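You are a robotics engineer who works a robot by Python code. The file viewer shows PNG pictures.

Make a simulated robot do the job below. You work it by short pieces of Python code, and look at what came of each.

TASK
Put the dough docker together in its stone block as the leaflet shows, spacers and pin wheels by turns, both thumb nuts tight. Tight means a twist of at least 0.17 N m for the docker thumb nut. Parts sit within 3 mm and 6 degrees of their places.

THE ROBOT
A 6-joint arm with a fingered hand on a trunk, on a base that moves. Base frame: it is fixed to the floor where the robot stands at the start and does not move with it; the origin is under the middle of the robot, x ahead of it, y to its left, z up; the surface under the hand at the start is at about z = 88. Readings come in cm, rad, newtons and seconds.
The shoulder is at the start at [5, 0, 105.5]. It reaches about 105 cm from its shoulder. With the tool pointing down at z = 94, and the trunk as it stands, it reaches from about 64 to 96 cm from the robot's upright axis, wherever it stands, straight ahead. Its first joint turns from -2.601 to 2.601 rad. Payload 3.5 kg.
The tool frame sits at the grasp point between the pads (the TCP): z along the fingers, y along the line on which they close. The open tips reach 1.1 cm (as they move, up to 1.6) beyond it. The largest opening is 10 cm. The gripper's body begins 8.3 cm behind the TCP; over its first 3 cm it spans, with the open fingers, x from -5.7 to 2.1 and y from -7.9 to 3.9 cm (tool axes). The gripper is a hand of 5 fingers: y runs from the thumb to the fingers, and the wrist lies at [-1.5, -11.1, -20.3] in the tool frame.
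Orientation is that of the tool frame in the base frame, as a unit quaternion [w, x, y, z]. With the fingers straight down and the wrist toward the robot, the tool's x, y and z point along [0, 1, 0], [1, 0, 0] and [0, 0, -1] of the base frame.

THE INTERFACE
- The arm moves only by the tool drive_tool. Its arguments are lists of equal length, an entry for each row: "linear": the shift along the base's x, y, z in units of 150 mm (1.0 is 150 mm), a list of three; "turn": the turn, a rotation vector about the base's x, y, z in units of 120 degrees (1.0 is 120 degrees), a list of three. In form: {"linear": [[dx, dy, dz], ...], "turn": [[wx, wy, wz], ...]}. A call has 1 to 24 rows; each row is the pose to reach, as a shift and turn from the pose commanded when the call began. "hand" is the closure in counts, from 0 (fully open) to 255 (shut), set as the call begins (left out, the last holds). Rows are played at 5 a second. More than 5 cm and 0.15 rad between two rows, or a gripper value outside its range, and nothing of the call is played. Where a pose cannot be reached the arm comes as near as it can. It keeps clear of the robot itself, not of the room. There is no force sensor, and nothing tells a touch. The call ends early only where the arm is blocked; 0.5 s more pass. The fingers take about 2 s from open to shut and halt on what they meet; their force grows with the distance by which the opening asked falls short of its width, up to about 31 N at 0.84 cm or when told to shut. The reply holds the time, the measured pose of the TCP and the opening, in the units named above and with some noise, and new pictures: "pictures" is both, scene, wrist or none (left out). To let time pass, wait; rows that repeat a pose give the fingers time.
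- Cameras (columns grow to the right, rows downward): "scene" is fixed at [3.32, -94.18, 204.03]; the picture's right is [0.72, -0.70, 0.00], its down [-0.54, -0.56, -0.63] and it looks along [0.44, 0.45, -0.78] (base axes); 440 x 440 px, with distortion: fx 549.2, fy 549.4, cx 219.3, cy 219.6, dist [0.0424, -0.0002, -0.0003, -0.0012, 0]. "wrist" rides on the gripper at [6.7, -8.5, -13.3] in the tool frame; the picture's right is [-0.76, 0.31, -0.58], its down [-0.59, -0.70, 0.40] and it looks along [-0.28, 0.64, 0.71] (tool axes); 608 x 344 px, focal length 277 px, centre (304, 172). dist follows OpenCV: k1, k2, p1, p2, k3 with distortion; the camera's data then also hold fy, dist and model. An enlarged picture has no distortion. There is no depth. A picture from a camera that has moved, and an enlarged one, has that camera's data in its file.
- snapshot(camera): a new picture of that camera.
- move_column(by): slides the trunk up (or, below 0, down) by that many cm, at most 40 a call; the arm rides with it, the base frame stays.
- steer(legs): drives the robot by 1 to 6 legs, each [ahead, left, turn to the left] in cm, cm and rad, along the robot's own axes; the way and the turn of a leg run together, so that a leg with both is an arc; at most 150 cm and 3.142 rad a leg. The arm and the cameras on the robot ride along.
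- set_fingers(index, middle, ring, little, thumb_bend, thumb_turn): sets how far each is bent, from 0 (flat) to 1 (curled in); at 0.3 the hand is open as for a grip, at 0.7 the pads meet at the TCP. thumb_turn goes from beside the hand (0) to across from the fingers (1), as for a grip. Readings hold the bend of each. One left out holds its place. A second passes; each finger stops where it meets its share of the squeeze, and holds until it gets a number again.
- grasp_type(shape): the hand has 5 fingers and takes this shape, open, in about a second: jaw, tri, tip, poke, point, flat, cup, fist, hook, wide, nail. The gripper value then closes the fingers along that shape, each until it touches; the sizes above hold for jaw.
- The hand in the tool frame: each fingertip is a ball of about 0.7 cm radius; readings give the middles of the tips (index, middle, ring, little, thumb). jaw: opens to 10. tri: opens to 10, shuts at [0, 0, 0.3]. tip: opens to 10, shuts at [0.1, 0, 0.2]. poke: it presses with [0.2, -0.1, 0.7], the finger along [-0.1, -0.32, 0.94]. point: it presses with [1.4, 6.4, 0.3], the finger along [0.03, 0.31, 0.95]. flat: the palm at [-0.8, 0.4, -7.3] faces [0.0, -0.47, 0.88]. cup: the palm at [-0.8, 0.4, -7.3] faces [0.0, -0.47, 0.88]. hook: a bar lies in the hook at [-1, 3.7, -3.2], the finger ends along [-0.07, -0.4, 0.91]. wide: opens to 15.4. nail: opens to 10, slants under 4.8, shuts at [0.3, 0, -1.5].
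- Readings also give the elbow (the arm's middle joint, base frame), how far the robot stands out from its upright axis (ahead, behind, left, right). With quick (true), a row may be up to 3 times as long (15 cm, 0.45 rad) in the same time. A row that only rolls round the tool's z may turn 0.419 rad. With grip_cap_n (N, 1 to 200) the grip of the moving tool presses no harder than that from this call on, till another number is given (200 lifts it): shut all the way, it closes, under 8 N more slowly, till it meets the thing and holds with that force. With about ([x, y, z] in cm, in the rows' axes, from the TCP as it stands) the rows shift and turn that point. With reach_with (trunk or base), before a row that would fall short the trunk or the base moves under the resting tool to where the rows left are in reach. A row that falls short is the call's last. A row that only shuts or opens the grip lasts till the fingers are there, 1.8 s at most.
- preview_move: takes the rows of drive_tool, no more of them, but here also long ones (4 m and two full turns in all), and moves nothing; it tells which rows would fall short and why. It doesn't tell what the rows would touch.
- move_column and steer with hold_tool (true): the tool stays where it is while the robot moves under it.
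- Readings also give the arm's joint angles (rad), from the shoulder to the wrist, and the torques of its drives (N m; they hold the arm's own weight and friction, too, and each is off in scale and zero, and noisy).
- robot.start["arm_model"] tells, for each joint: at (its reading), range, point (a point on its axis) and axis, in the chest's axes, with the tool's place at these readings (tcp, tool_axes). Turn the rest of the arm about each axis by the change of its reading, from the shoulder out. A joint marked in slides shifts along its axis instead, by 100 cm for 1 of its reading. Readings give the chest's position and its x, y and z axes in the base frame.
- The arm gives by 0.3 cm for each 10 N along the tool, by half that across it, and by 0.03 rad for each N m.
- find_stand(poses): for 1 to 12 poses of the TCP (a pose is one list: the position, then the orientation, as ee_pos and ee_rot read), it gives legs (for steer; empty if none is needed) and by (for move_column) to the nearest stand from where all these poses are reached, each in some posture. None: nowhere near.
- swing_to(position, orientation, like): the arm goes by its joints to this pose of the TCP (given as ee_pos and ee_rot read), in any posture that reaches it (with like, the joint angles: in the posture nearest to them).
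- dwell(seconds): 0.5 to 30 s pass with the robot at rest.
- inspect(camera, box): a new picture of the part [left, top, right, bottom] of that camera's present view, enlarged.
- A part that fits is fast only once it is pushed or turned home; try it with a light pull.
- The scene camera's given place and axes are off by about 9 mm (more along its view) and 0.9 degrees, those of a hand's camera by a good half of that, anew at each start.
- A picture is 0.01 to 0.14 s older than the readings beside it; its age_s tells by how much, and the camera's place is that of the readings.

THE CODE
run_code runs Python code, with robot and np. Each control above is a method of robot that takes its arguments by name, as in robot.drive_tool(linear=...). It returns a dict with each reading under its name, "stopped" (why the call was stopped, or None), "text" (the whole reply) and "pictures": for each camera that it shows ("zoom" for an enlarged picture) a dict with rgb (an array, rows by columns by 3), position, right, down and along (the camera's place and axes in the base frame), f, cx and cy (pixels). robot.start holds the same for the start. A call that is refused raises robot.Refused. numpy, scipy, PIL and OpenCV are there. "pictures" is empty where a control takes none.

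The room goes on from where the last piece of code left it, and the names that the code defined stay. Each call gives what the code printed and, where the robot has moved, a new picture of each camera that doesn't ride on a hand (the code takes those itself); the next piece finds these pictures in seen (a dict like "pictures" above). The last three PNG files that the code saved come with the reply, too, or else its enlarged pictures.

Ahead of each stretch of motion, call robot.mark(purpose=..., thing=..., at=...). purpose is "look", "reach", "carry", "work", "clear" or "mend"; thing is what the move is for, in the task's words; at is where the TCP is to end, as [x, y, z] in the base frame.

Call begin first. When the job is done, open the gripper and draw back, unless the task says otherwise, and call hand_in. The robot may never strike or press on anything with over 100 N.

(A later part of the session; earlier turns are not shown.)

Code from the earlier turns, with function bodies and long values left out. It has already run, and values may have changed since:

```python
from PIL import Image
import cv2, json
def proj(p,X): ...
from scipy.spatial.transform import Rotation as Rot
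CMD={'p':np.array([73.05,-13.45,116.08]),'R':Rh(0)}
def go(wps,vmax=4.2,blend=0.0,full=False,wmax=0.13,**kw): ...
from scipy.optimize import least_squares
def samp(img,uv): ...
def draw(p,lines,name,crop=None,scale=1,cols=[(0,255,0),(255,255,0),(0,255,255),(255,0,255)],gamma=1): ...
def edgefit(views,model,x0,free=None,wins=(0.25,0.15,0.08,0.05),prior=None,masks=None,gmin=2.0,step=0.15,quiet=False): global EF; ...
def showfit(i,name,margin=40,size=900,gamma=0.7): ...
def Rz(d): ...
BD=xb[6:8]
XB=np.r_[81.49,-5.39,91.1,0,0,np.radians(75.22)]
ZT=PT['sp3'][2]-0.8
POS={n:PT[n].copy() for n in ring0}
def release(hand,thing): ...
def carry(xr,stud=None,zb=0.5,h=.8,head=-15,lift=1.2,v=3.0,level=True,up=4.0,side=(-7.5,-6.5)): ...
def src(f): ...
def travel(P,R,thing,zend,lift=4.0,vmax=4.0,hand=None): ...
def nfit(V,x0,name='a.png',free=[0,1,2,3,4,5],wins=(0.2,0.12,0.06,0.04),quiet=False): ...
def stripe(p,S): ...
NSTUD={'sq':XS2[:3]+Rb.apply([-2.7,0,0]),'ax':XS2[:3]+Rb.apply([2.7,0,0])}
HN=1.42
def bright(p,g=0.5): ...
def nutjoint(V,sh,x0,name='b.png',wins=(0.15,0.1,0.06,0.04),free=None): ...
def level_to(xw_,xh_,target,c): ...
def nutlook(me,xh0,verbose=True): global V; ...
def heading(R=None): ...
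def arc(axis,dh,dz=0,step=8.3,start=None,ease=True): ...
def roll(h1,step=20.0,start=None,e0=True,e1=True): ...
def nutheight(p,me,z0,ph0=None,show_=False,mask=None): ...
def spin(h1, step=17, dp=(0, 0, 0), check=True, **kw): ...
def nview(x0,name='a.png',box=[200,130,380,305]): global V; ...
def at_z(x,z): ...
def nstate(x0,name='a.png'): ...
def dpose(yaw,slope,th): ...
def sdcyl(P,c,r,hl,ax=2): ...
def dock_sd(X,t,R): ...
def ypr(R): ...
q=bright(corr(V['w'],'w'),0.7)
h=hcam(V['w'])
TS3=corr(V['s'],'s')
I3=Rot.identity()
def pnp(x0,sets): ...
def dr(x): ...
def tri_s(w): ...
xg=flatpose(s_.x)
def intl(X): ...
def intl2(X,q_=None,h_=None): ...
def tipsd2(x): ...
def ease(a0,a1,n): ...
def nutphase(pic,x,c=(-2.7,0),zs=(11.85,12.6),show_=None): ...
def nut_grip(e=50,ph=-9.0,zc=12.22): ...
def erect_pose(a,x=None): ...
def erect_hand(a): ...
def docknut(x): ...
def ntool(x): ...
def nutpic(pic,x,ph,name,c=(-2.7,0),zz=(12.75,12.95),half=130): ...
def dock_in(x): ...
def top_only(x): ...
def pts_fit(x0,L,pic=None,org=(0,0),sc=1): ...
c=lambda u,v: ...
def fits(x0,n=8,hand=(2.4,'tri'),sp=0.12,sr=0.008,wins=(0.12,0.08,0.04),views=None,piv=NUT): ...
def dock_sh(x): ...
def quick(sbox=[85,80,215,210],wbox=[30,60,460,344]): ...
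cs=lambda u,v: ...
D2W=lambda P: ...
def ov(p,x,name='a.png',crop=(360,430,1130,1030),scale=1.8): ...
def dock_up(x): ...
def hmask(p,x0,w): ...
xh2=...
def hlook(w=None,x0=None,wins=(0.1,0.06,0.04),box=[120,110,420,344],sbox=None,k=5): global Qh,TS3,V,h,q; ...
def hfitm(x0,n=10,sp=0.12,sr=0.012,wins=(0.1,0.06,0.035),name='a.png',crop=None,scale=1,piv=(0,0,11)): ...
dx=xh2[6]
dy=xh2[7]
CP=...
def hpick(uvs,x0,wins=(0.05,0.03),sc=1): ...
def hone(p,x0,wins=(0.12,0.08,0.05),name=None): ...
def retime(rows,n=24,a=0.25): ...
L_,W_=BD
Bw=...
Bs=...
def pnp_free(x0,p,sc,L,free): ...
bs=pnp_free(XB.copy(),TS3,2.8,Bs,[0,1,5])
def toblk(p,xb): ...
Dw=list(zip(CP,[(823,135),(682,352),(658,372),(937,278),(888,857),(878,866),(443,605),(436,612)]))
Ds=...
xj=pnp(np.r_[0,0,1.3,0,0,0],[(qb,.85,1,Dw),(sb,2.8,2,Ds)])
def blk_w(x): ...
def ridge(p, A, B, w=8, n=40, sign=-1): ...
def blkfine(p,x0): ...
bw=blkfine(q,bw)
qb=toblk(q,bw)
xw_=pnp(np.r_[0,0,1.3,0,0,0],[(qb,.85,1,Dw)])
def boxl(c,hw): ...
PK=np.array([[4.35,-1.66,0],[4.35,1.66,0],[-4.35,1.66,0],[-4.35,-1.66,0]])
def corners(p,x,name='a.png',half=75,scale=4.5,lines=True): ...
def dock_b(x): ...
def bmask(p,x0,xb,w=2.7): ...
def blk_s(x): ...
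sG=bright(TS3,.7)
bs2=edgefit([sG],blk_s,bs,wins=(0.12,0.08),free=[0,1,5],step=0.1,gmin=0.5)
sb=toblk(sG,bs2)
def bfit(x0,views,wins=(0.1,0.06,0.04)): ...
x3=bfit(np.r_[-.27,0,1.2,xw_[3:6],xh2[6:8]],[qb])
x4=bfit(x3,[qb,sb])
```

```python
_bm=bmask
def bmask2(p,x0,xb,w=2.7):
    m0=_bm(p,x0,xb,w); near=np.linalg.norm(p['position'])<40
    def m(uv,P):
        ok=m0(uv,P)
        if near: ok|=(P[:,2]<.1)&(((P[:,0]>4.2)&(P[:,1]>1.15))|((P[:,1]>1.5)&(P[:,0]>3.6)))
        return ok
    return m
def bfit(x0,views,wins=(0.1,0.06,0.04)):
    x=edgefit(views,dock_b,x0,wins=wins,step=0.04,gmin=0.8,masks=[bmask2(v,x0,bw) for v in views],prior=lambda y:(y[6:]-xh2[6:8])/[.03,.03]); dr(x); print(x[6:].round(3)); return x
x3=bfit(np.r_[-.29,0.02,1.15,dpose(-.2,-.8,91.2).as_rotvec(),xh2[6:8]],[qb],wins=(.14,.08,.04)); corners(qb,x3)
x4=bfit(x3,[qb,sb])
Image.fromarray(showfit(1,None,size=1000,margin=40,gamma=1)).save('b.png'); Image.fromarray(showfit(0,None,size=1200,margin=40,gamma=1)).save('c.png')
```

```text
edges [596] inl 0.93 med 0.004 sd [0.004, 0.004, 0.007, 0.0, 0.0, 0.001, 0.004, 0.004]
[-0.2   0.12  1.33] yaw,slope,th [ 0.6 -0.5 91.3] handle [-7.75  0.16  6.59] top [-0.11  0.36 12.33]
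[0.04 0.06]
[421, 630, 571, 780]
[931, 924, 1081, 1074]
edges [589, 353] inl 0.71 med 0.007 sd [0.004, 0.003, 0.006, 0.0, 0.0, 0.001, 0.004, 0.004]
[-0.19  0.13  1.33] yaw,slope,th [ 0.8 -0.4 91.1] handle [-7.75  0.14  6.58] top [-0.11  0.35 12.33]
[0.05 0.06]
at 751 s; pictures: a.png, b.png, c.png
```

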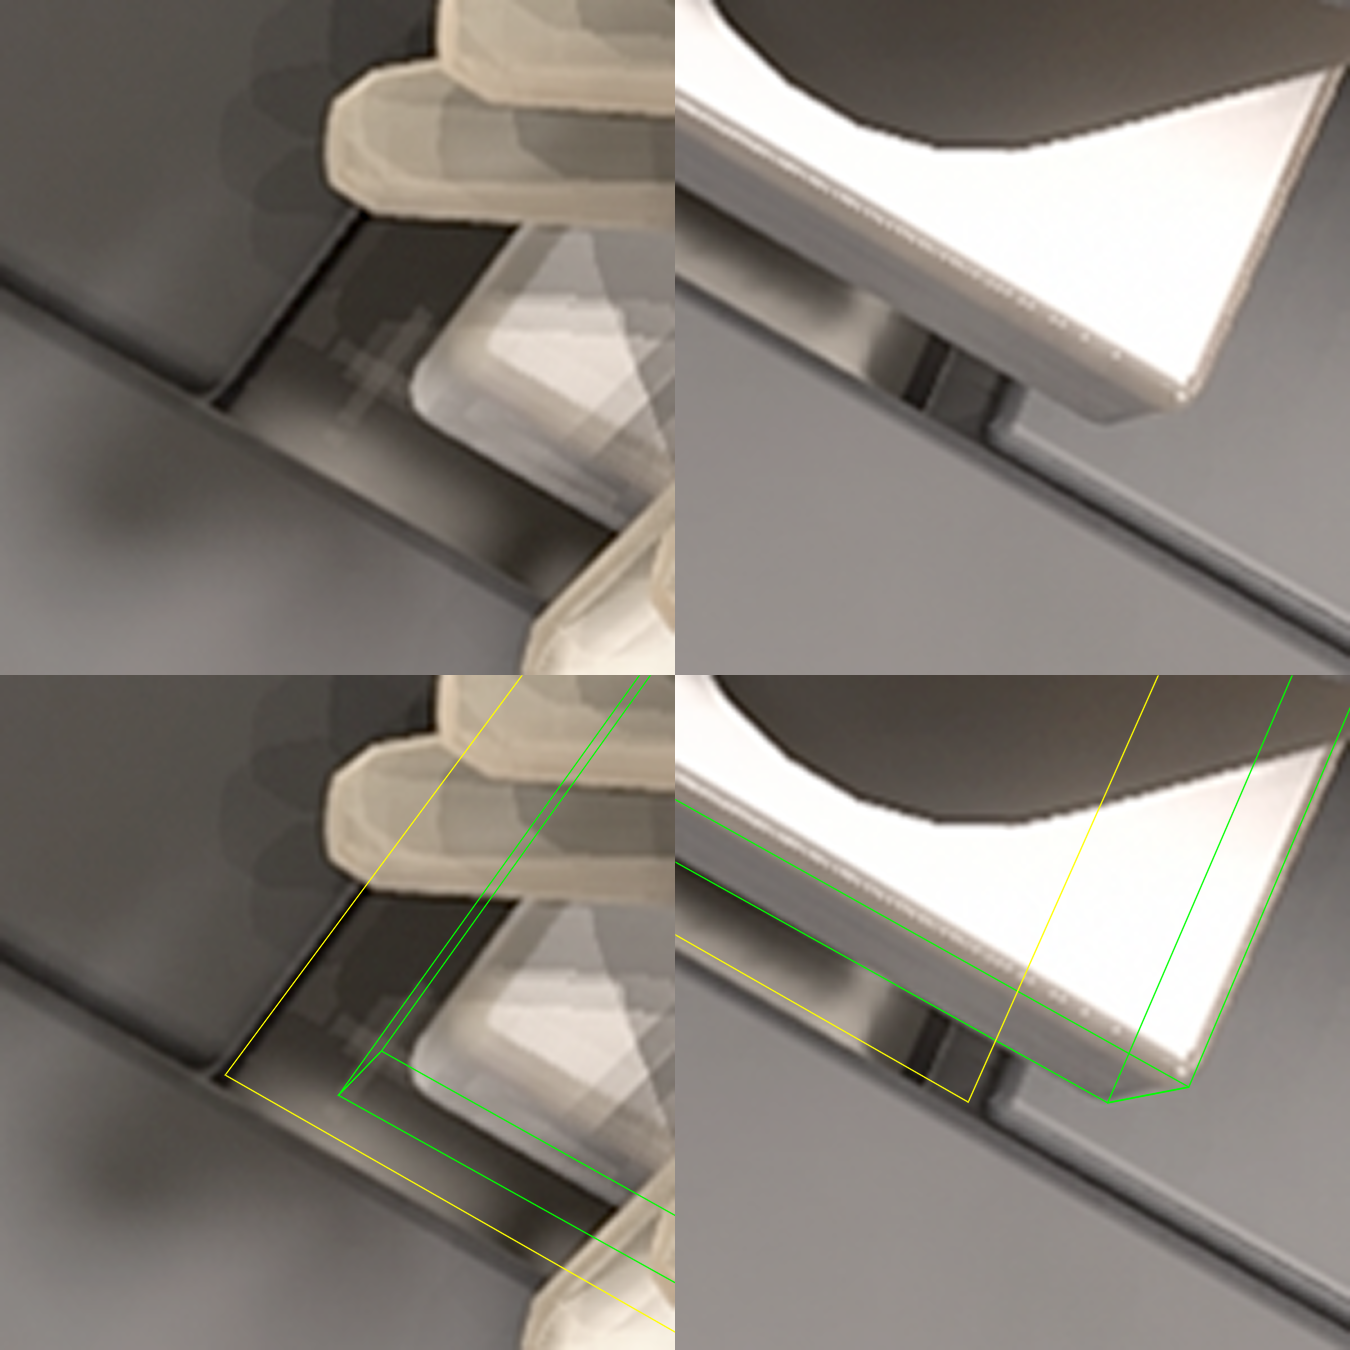

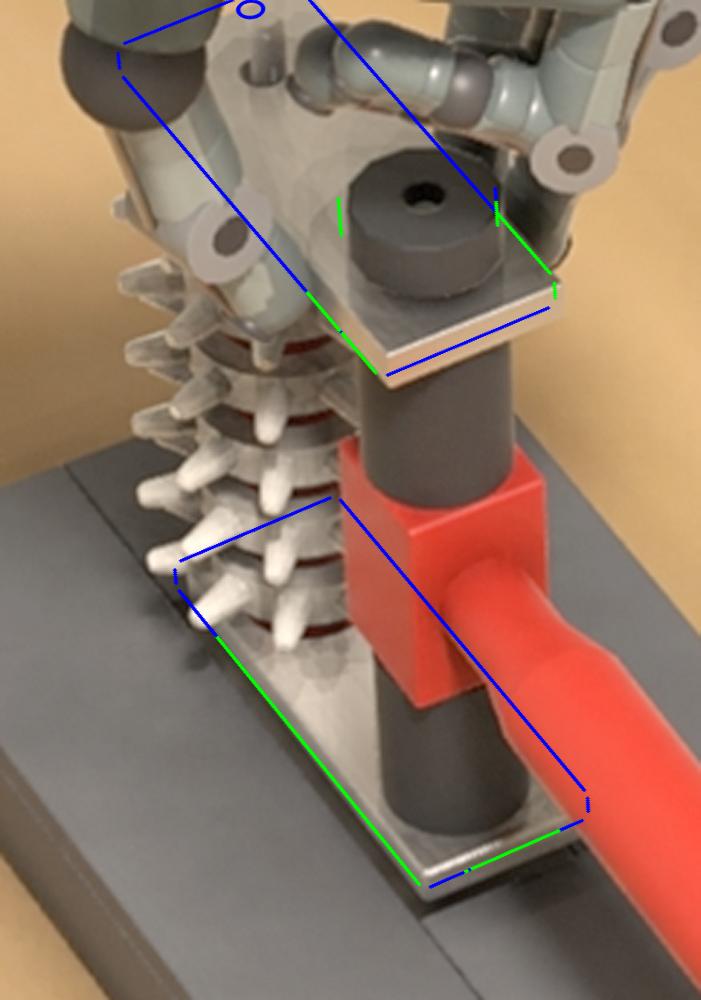

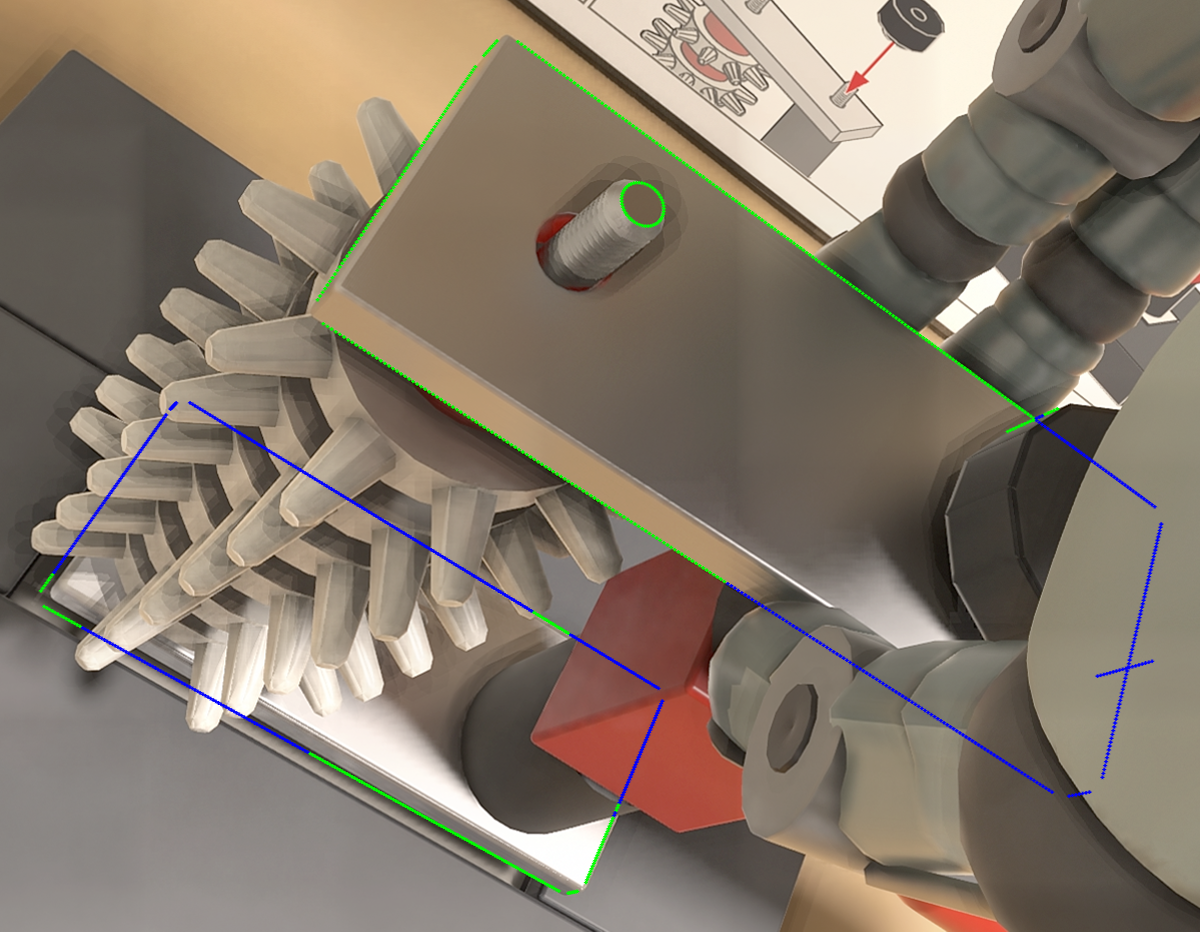

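```python
def base_m(x): return [('box',[0,0,-.3],[x[6],x[7],.3],.08)]
def basefit(x0,views,wins=(0.08,0.05,0.03),free=[0,1,2,5],pr=None):
    x=edgefit(views,base_m,x0,wins=wins,step=0.04,gmin=0.8,free=free,masks=[bmask2(v,x0,bw) for v in views],prior=pr); print(x[:3].round(3).tolist(),ypr(Rot.from_rotvec(x[3:6])).round(2),x[6:].round(3)); return x
x5=basefit(np.r_[-.3,0.03,1.1,dpose(-.3,-.6,91.2).as_rotvec(),4.3,1.6],[qb]); 
x6=basefit(x5,[qb,sb]); x7_=basefit(x6,[qb,sb],free=[0,1,2,5,6,7]); corners(qb,x7_)
Image.fromarray(showfit(1,None,size=900,margin=40,gamma=1)).save('b.png')
```

```text
edges [194] inl 0.99 med 0.001 sd [0.008, 0.007, 0.022, 0.001]
[-0.316, 0.001, 1.066] [-0.35 -0.6  91.2 ] [4.3 1.6]
edges [182, 233] inl 0.81 med 0.012 sd [0.002, 0.002, 0.003, 0.001]
[-0.301, 0.028, 1.08] [-0.  -0.6 91.2] [4.3 1.6]
edges [182, 234] inl 0.84 med 0.01 sd None
[-0.307, 0.018, 1.079] [-0.01 -0.6  91.2 ] [4.29 1.61]
[421, 630, 571, 780]
[931, 924, 1081, 1074]
at 751 s; pictures: a.png, b.png
```

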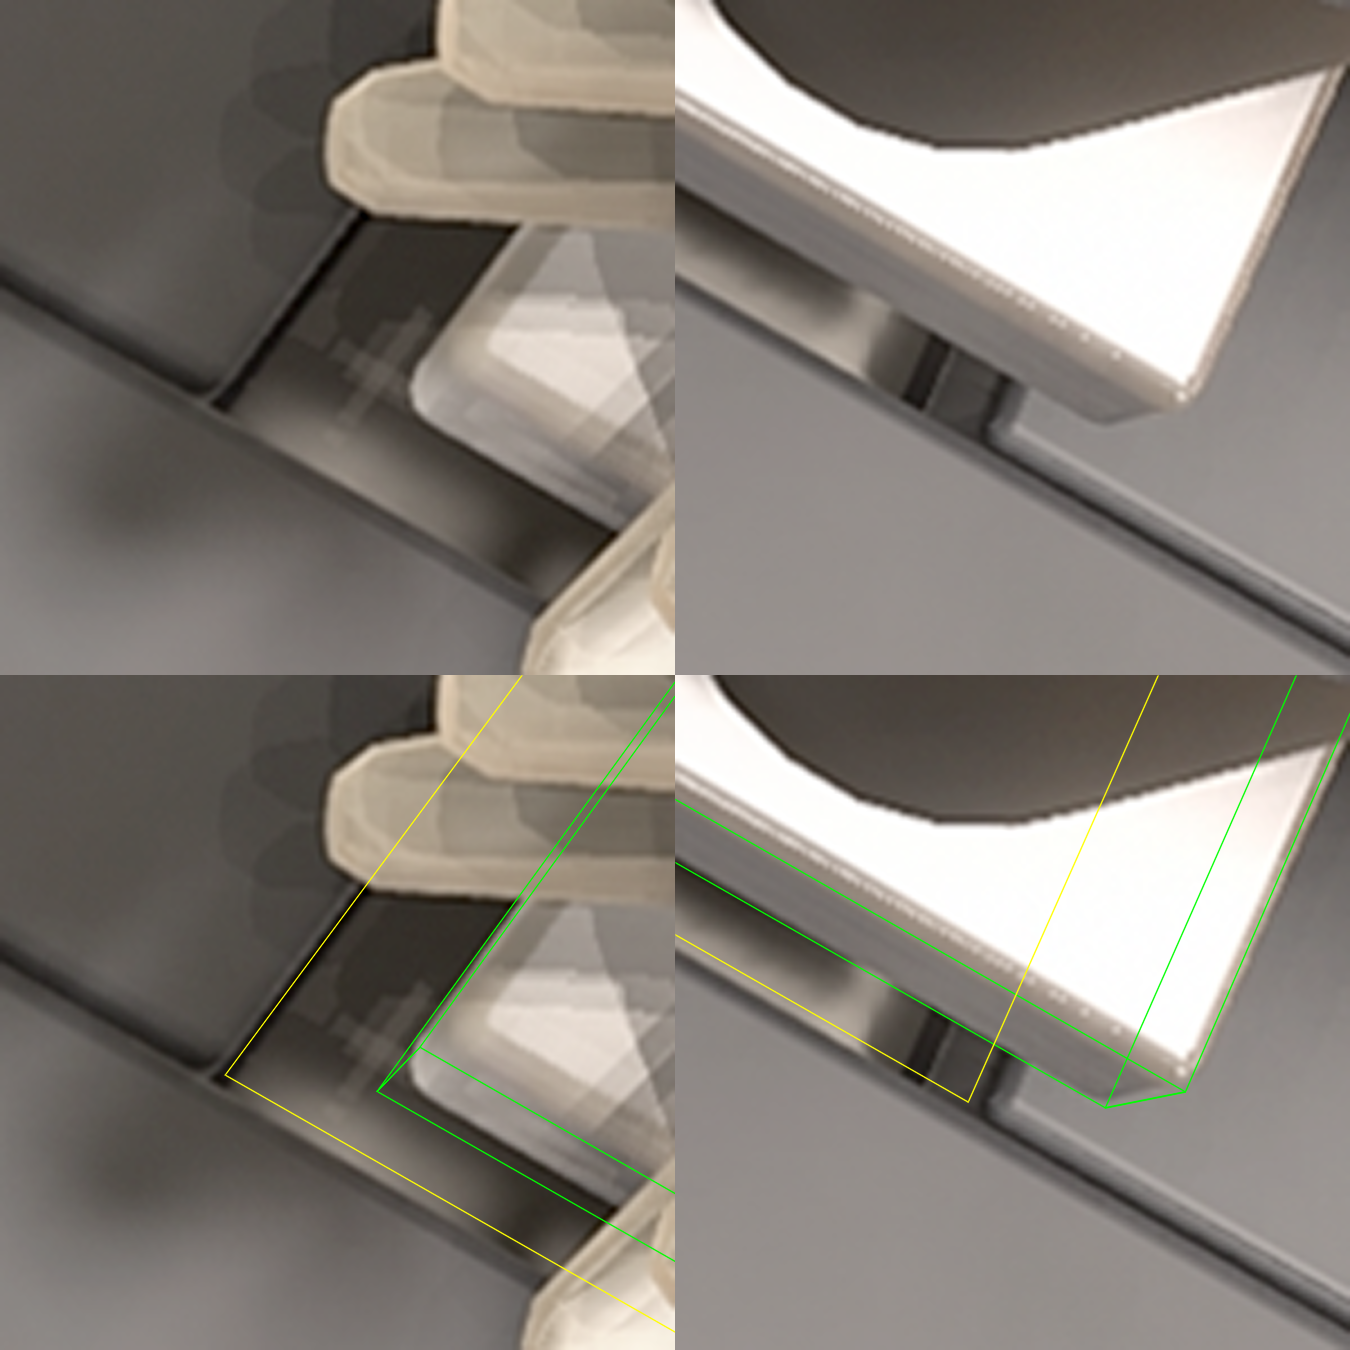

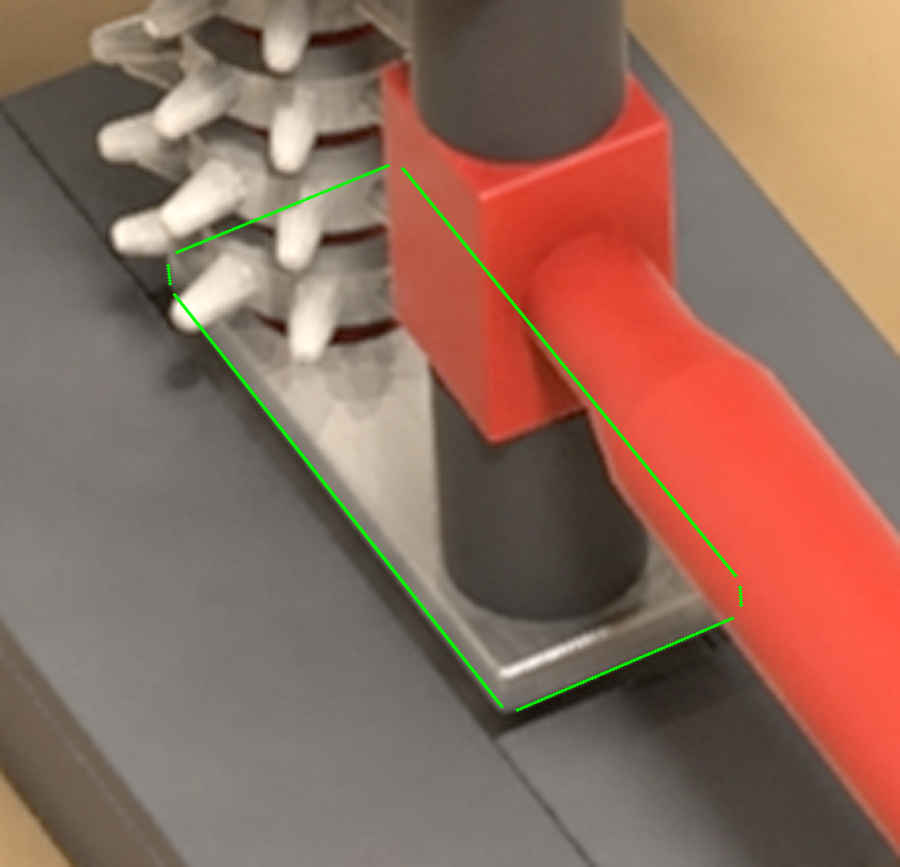

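```python
Qb=Rz(75.2)
robot.mark(purpose='mend',thing='dough docker (into the pocket of the stone block)',at=(CMD['p']+Qb.apply([.28,0,-1.15])).round(1).tolist())
r=go([(CMD['p']+Qb.apply([.28,0,-.28]),None)],vmax=0.12); print(r['fingertips'],r['joint torques'])
def pocket_look(xg,wins=(0.1,0.06,0.03)):
    global bw,qb,sb
    hlook(box=[80,120,380,344],k=6,sbox=[160,110,233,183]); bw=blkfine(q,bw); qb=toblk(q,bw); sb=toblk(bright(TS3,.7),bs2)
    a=basefit(xg,[qb],wins=wins); b=basefit(a,[qb,sb]); corners(qb,b); draw(sb,[],'b.png',scale=2); return b
xg=x6.copy(); xg[:3]+=[.28,0,-.28]; x6=pocket_look(xg)
```

```text
t 752.6 pos [81.22, -6.33, 103.3] err [-0.08 -0.18  0.43] rot(deg) [-0.73  0.01 -0.35] w 2.37 stopped None
[[0.82, 1.39, 0.34], [-0.9, 1.59, 0.3], [-2.27, -1.8, -5.52], [-3.15, -1.64, -6.19], [0.04, -1.47, 0.11]] [-0.55, 15.63, -0.59, -0.72, 0.34, -0.07, -0.11]
numpy/_core/_methods.py:222: RuntimeWarning: Degrees of freedom <= 0 for slice
  ret = _var(a, axis=axis, dtype=dtype, out=out, ddof=ddof,
numpy/_core/_methods.py:180: RuntimeWarning: invalid value encountered in divide
  arrmean = um.true_divide(arrmean, div, out=arrmean,
numpy/_core/_methods.py:214: RuntimeWarning: invalid value encountered in scalar divide
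  ret = ret.dtype.type(ret / rcount)
block [-30068.81, -111414.927, 305.83] [-0.    0.   74.79] [(nan, nan), (0.0, 0.0), (0.0, 0.0), (-0.0, 0.0)]
edges [0] inl nan med nan sd None
[-0.021, 0.028, 0.8] [-0.  -0.6 91.2] [4.3 1.6]
edges [0, 149] inl 0.54 med 0.026 sd [3.201, 1.611, 3.582, 0.004]
[-48.79, 19.128, 48.666] [-87.53   0.36  91.16] [4.3 1.6]
[5591, 3660, 5741, 3810]
Traceback (most recent call last):
  File "code399", line 8, in <module>
    xg=x6.copy(); xg[:3]+=[.28,0,-.28]; x6=pocket_look(xg)
                                           ~~~~~~~~~~~^^^^
  File "code399", line 7, in pocket_look
    a=basefit(xg,[qb],wins=wins); b=basefit(a,[qb,sb]); corners(qb,b); draw(sb,[],'b.png',scale=2); return b
                                                        ~~~~~~~^^^^^^
  File "code395", line 24, in corners
    out.append(np.vstack([draw(p,[],None,crop=cr,scale=scale),draw(p,[B,PK],None,crop=cr,scale=scale)]))
                          ~~~~^^^^^^^^^^^^^^^^^^^^^^^^^^^^^^^
  File "code10", line 39, in draw
    im=cv2.resize(np.ascontiguousarray(im),None,fx=scale,fy=scale,interpolation=cv2.INTER_CUBIC)
cv2.error: OpenCV(4.12.0) /io/opencv/modules/imgproc/src/resize.cpp:4208: error: (-215:Assertion failed) !ssize.empty() in function 'resize'
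at 753 s; pictures: scene, b.png, a.png
```

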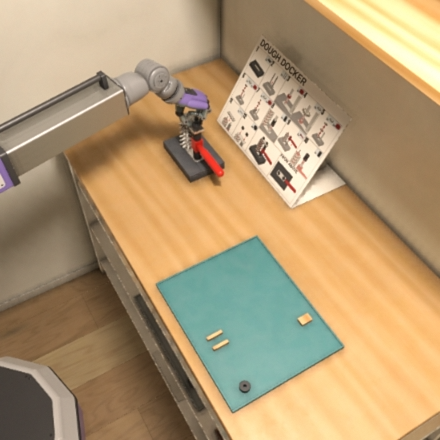

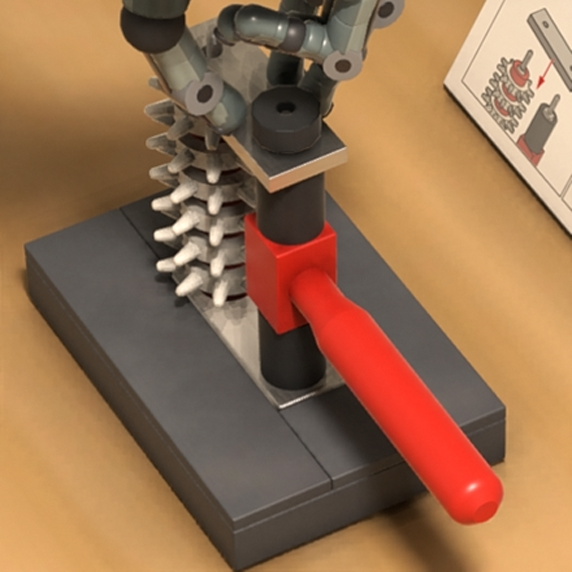

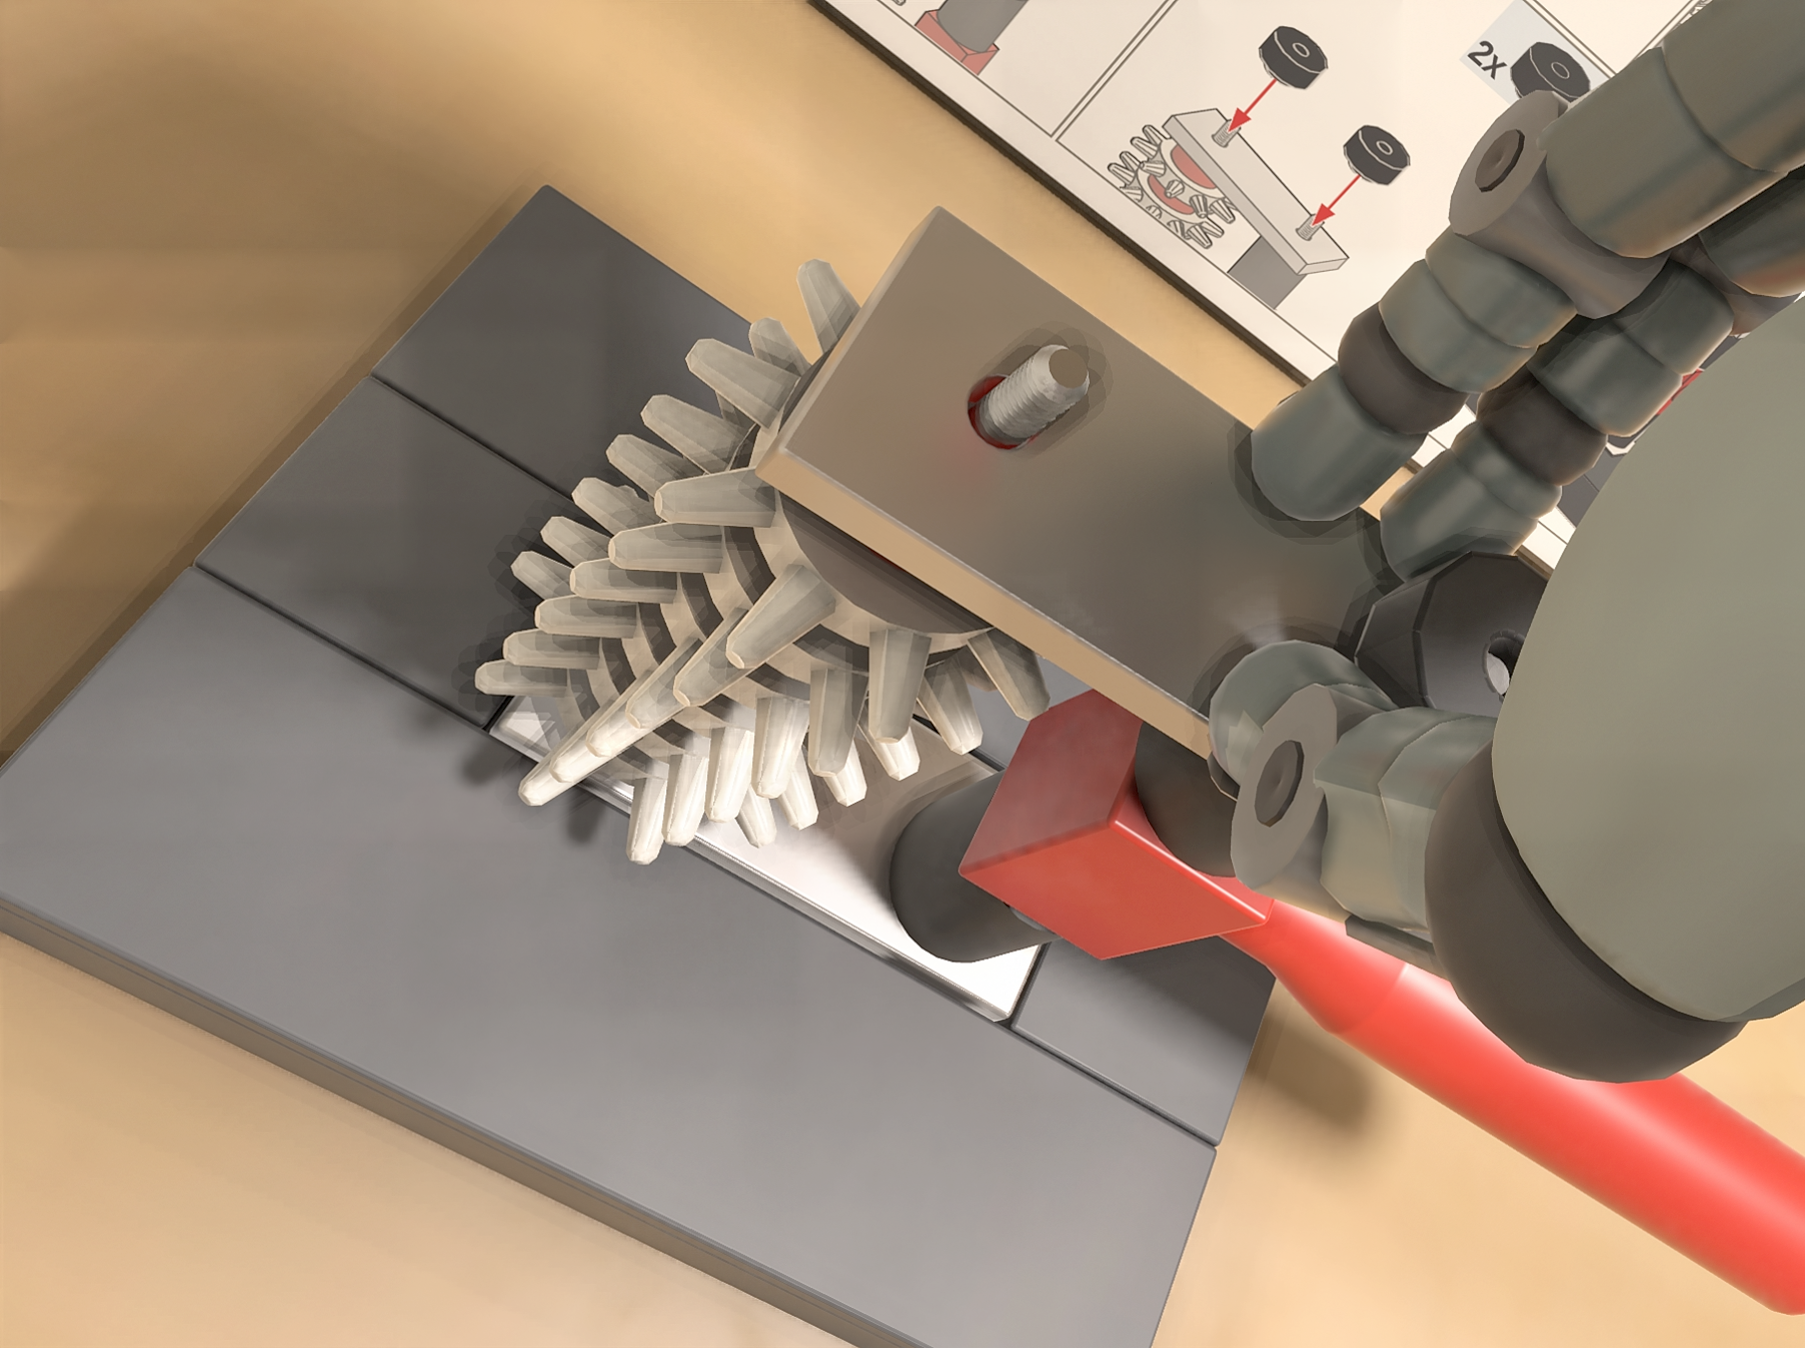

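```python
robot.mark(purpose='clear',thing='dough docker',at=(CMD['p']+[0,0,3.5]).round(1).tolist())
r=go([(CMD['p']+[0,0,3.5],None)],vmax=1.2); print(r['fingertips'],r['joint torques'])
hlook(box=[60,120,400,344],k=6,sbox=[160,110,233,183]); draw(h,[],'a.png',scale=0.8); draw(bright(TS3,.7),[],'b.png',scale=2.5)
```

```text
t 754.0 pos [81.29, -6.29, 106.3] err [-0.01 -0.14 -0.07] rot(deg) [-0.73  0.01 -0.35] w 2.11 stopped None
[[0.9, 1.9, 0.36], [-0.9, 1.85, 0.41], [-2.36, -1.73, -4.13], [-3.32, -1.53, -4.8], [-0.05, -2.01, 0.25]] [-0.41, 18.96, -0.33, 1.36, 0.31, 0.56, -0.12]
at 754 s; pictures: scene, a.png, b.png
```

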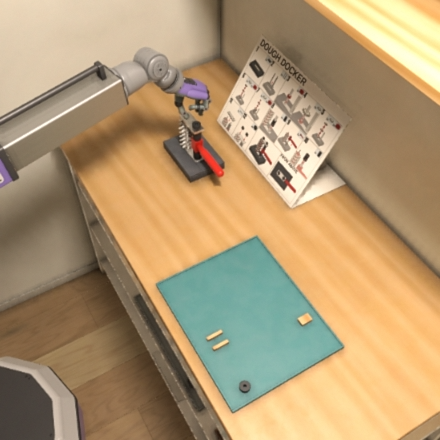

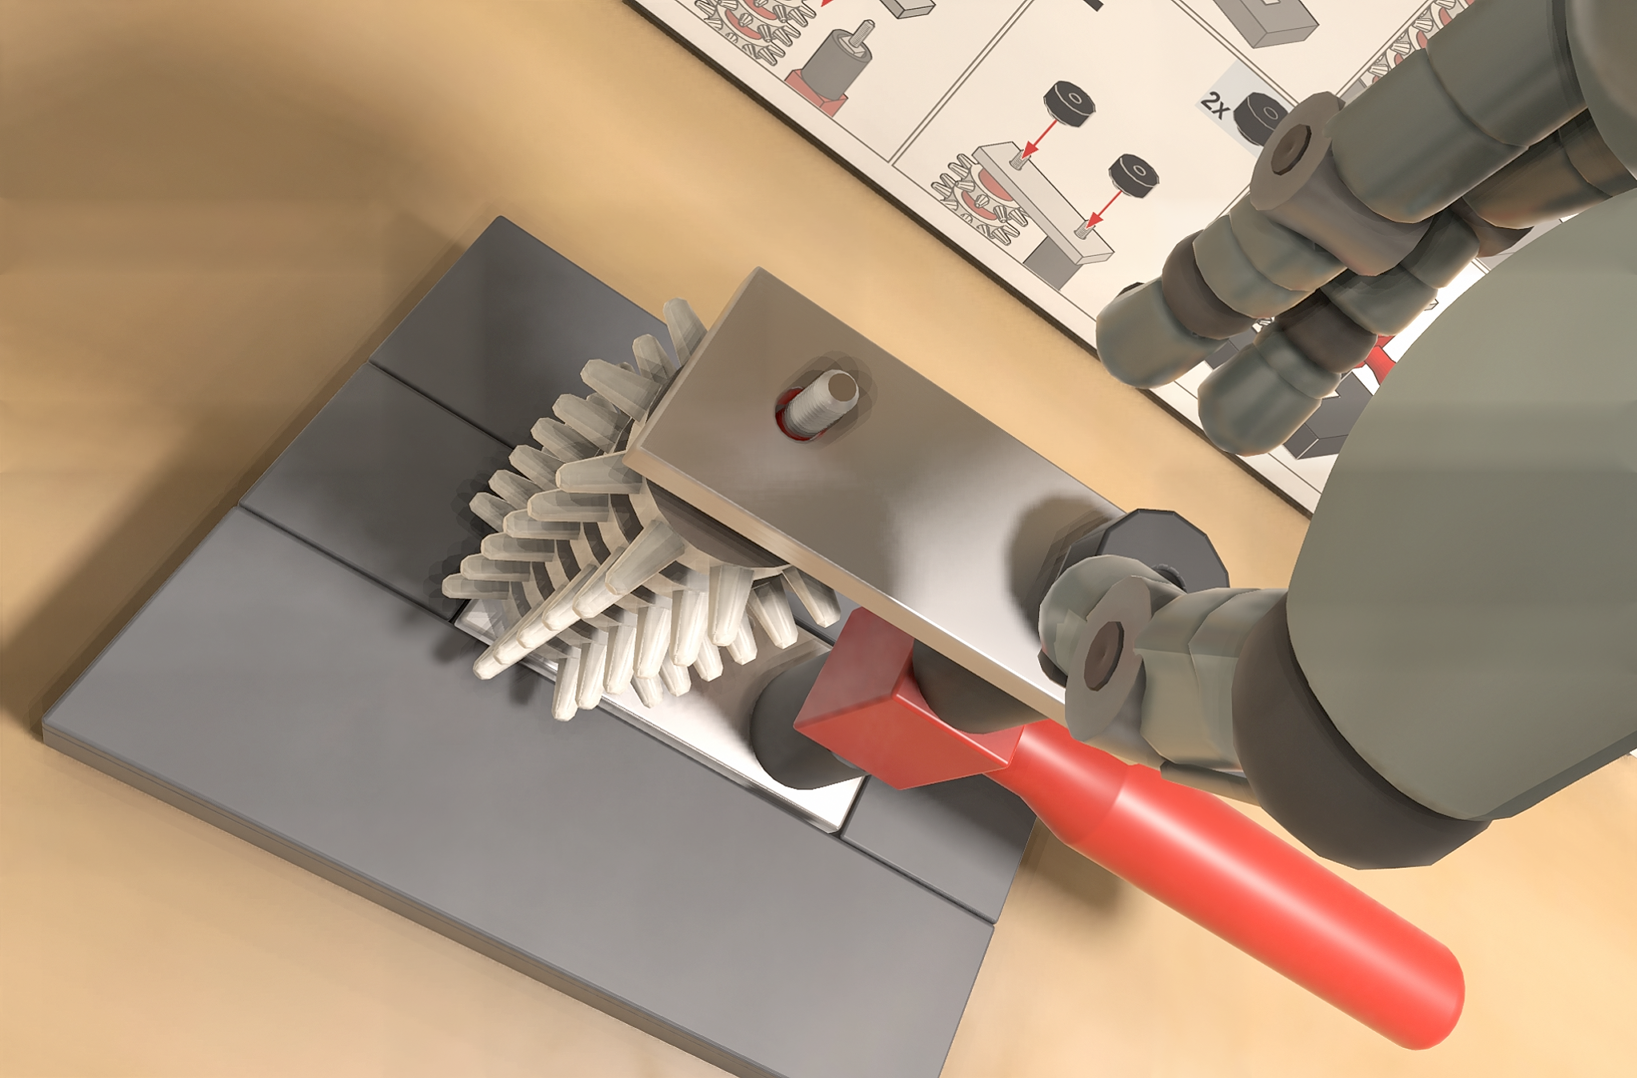

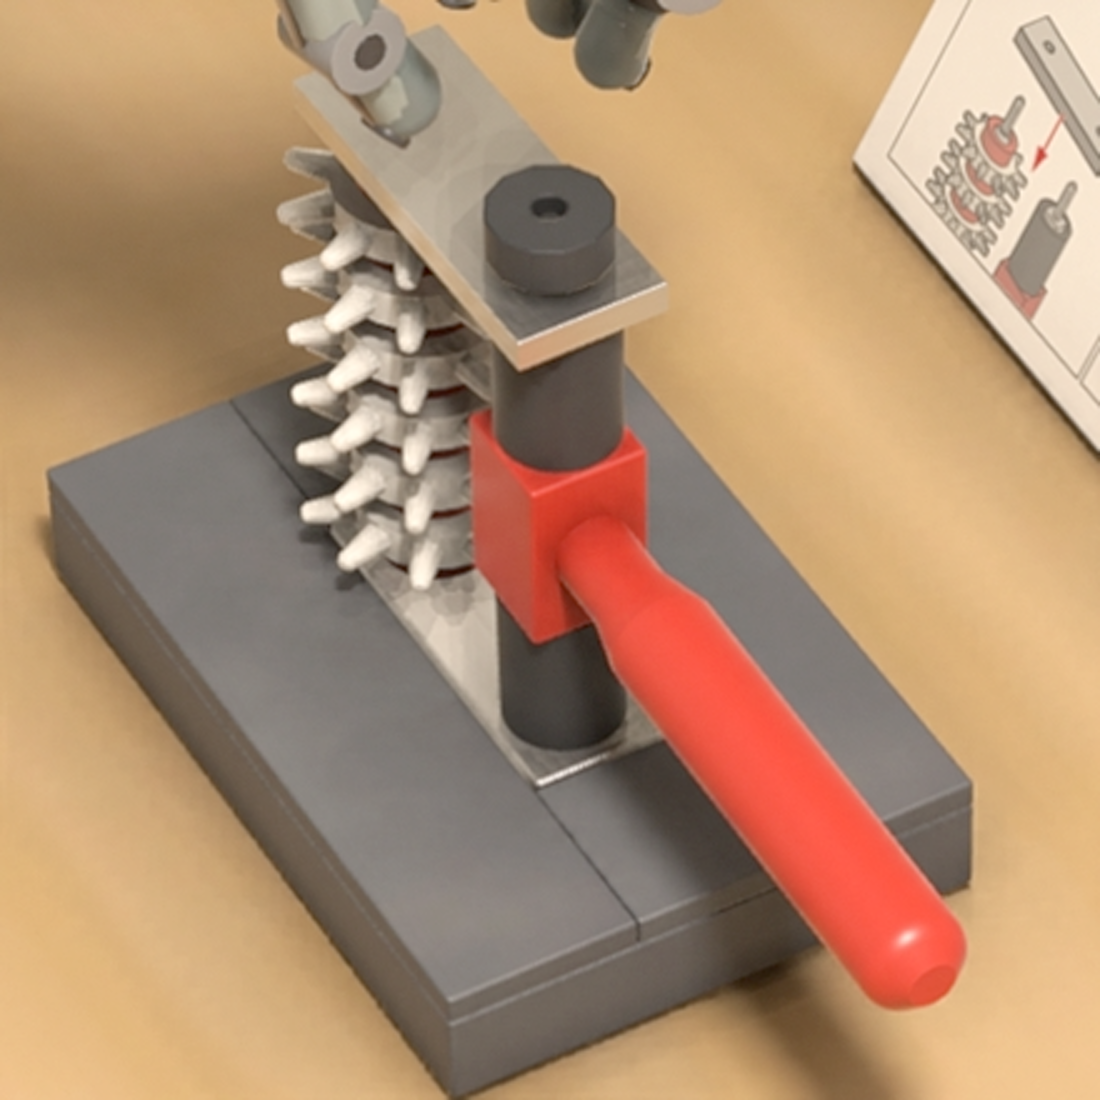

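```python
bw=pnp_free(XB.copy(),q,.8,[((L_,-W_,0),(500,215)),((L_,-1.66,0),(370,362)),((L_,1.66,0),(238,504)),((L_,W_,0),(44,722)),((-L_,1.66,0),(994,924))],[0,1,2,5]); bw=blkfine(q,bw); qb=toblk(q,bw); sb=toblk(bright(TS3,.7),bs2)
Dw=list(zip(CP,[(758,267),(641,446),(624,459),(841,385),(834,830),None,(459,622),None])); Dw=[d for d in Dw if d[1]]
Ds=[((-4.28+dx,1.58+dy,11.28),(518,343)),((-4.28+dx,1.58+dy,10.72),(519,369)),((-4.28+dx,-1.58+dy,11.28),(666,283)),((-4.28+dx,-1.58+dy,10.72),(666,309)),((-4.28,1.58,-.02),(538,783)),((-2.7,0,12.72),(548,207)),((4.28+dx,1.58+dy,11.28),(294,82)),((4.28+dx,-1.58+dy,11.28),(441,26))]
xj=pnp(np.zeros(6),[(qb,.8,1,Dw),(sb,2.5,2,Ds)]); dr(xj)
def hdl_m(x): return [('cyl',[-8,0,5.3],[-15.3,0,5.3],x[6])]
def hfit(views):
    def m(x): 
        a,e,dy_,dz_=x[7:11]; d=np.array([-np.cos(a)*np.cos(e),-np.sin(a)*np.cos(e),np.sin(e)]); o=np.array([-2.7,dy_,5.3+dz_]); return [('cyl',o+5.6*d,o+12.6*d,x[6])]
    x=edgefit(views,m,np.r_[np.zeros(6),1.1,0,0,0,0],free=[6,7,8,9,10],wins=(.5,.3,.15,.06),step=.1,gmin=2,prior=lambda y:y[9:11]/[.08,.1]); print('R',x[6].round(3),'yaw,elev',np.degrees(x[7:9]).round(2),x[9:].round(3)); return x
xhd=hfit([qb,sb]); Image.fromarray(showfit(0,None,size=700,margin=40,gamma=1)).save('a.png'); Image.fromarray(showfit(1,None,size=700,margin=40,gamma=1)).save('b.png')
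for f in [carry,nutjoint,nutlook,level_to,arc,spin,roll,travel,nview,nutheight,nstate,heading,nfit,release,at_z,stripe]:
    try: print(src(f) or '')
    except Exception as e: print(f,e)
print(NSTUD,POS['n2'],HN,ZT)
```

```text
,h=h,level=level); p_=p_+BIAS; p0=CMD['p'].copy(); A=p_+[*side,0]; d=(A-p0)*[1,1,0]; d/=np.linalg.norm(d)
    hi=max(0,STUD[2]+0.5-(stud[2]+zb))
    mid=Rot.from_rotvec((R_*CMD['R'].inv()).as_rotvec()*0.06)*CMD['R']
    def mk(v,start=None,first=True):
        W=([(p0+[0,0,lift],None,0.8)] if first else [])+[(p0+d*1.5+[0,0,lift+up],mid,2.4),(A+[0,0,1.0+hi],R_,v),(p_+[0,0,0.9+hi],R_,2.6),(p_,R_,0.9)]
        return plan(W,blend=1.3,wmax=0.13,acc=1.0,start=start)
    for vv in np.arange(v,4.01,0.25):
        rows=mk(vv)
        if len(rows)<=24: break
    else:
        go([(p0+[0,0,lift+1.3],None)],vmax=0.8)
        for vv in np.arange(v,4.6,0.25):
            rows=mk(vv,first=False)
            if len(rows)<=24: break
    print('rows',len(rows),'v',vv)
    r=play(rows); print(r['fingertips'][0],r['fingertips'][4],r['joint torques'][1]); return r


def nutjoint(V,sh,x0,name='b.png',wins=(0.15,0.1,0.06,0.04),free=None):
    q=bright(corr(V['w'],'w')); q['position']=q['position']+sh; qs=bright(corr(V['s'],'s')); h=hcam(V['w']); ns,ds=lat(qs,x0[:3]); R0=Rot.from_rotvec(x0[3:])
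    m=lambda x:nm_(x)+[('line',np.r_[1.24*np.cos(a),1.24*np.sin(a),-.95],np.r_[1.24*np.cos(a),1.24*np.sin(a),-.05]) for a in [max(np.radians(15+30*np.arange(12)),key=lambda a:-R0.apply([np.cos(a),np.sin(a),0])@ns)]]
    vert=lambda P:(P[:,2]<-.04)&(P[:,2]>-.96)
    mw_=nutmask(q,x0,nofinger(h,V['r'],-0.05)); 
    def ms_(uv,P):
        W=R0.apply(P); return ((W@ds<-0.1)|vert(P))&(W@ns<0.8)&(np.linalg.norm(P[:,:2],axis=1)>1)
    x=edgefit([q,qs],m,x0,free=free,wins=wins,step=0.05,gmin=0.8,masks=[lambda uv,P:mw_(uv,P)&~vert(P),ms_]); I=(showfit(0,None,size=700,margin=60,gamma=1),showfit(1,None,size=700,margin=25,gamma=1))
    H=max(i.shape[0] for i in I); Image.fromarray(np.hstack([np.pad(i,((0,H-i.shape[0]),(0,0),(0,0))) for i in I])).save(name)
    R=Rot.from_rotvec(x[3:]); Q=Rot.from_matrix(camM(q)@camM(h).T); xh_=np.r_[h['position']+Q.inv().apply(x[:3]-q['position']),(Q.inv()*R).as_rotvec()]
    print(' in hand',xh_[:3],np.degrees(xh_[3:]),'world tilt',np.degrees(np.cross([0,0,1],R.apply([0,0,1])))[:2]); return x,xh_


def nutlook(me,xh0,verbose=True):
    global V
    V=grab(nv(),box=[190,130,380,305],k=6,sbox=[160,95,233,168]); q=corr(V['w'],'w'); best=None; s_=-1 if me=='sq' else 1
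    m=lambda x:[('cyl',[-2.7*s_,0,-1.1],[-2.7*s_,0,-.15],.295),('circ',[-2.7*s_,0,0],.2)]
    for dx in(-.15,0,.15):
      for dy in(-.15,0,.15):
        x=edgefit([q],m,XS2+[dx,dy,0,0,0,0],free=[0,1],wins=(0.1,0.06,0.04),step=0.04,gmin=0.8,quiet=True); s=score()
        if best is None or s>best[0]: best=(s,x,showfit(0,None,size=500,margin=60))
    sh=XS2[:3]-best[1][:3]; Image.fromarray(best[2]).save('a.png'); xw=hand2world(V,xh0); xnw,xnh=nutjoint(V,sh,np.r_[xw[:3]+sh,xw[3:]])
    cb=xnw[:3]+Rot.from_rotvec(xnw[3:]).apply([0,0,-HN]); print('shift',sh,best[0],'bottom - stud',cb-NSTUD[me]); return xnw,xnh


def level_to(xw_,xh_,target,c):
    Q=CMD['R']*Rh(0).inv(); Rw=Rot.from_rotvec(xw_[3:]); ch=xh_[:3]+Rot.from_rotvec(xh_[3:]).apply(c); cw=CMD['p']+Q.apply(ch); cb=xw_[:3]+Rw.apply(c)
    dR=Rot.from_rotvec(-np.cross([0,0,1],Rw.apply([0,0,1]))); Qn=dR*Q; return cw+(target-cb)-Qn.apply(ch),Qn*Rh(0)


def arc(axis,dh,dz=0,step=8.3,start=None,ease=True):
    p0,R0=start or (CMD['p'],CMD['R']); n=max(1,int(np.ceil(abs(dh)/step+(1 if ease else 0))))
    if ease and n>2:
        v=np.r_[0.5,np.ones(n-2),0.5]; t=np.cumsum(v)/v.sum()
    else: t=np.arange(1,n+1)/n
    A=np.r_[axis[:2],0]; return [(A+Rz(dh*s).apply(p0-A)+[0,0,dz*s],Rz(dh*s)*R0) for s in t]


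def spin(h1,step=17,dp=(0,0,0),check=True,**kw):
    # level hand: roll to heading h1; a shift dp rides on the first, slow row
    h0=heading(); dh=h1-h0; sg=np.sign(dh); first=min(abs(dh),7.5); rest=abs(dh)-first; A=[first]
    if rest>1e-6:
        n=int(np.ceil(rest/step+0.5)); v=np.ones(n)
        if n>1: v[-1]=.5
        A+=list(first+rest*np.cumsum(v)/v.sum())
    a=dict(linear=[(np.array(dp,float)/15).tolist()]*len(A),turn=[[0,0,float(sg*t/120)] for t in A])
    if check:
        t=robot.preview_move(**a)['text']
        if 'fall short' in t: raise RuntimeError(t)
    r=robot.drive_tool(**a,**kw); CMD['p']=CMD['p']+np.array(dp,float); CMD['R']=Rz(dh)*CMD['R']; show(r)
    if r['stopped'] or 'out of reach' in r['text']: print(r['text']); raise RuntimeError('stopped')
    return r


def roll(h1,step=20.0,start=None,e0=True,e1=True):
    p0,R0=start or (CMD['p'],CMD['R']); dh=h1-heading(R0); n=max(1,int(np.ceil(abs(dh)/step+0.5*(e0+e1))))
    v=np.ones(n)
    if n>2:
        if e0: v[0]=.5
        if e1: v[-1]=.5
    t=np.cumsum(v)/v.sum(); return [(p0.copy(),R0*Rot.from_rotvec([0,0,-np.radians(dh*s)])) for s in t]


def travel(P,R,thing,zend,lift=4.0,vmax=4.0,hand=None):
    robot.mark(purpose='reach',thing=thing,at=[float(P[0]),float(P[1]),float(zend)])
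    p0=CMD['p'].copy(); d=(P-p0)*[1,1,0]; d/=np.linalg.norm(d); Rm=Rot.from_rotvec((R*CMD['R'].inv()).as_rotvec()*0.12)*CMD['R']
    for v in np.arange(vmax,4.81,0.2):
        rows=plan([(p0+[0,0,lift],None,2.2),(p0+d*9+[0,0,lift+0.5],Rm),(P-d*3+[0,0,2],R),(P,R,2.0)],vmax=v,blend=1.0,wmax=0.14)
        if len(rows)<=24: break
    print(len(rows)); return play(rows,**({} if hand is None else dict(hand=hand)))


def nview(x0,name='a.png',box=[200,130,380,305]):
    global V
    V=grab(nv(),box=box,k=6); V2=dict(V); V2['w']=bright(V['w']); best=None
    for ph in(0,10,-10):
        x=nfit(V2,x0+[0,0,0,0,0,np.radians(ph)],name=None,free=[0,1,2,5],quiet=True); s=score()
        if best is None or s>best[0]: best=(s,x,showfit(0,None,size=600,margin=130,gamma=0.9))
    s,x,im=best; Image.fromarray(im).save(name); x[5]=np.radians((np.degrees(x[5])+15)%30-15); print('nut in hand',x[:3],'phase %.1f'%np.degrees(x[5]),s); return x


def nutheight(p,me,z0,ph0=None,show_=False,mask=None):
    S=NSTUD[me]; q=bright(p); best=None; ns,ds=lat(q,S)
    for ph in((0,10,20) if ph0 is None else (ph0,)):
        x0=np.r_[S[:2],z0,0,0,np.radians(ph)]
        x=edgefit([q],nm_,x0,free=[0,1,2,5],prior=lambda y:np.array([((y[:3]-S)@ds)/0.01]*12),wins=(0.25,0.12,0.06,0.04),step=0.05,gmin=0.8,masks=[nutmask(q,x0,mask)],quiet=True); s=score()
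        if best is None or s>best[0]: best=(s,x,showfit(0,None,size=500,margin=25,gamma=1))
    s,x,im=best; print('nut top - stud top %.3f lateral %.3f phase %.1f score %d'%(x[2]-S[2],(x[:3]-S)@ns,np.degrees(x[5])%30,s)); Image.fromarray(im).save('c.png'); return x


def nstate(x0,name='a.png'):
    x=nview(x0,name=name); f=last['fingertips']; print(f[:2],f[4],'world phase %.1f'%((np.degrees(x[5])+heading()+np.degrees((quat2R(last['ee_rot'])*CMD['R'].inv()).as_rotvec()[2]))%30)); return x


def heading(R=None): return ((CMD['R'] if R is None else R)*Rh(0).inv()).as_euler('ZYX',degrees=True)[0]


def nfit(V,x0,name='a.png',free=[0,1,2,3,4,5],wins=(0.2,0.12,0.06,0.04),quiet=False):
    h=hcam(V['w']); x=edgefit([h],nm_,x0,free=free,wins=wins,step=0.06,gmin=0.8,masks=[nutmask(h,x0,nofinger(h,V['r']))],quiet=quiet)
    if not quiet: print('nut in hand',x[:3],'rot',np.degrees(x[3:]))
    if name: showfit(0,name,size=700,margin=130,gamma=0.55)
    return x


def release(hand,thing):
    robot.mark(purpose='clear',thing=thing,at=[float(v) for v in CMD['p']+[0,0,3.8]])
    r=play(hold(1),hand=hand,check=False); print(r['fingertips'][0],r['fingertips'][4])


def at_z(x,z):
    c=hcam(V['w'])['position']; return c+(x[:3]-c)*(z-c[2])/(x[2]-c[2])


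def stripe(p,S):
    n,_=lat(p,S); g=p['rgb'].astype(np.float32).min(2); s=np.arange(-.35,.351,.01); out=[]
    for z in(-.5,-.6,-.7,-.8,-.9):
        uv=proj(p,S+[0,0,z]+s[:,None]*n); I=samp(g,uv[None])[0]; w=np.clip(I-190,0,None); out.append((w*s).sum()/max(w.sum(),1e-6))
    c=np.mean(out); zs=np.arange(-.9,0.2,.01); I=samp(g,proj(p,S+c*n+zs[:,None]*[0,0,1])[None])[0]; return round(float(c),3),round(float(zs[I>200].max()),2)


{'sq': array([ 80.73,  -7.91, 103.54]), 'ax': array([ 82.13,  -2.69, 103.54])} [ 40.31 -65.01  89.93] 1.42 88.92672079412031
at 754 s; pictures: a.png, b.png
```

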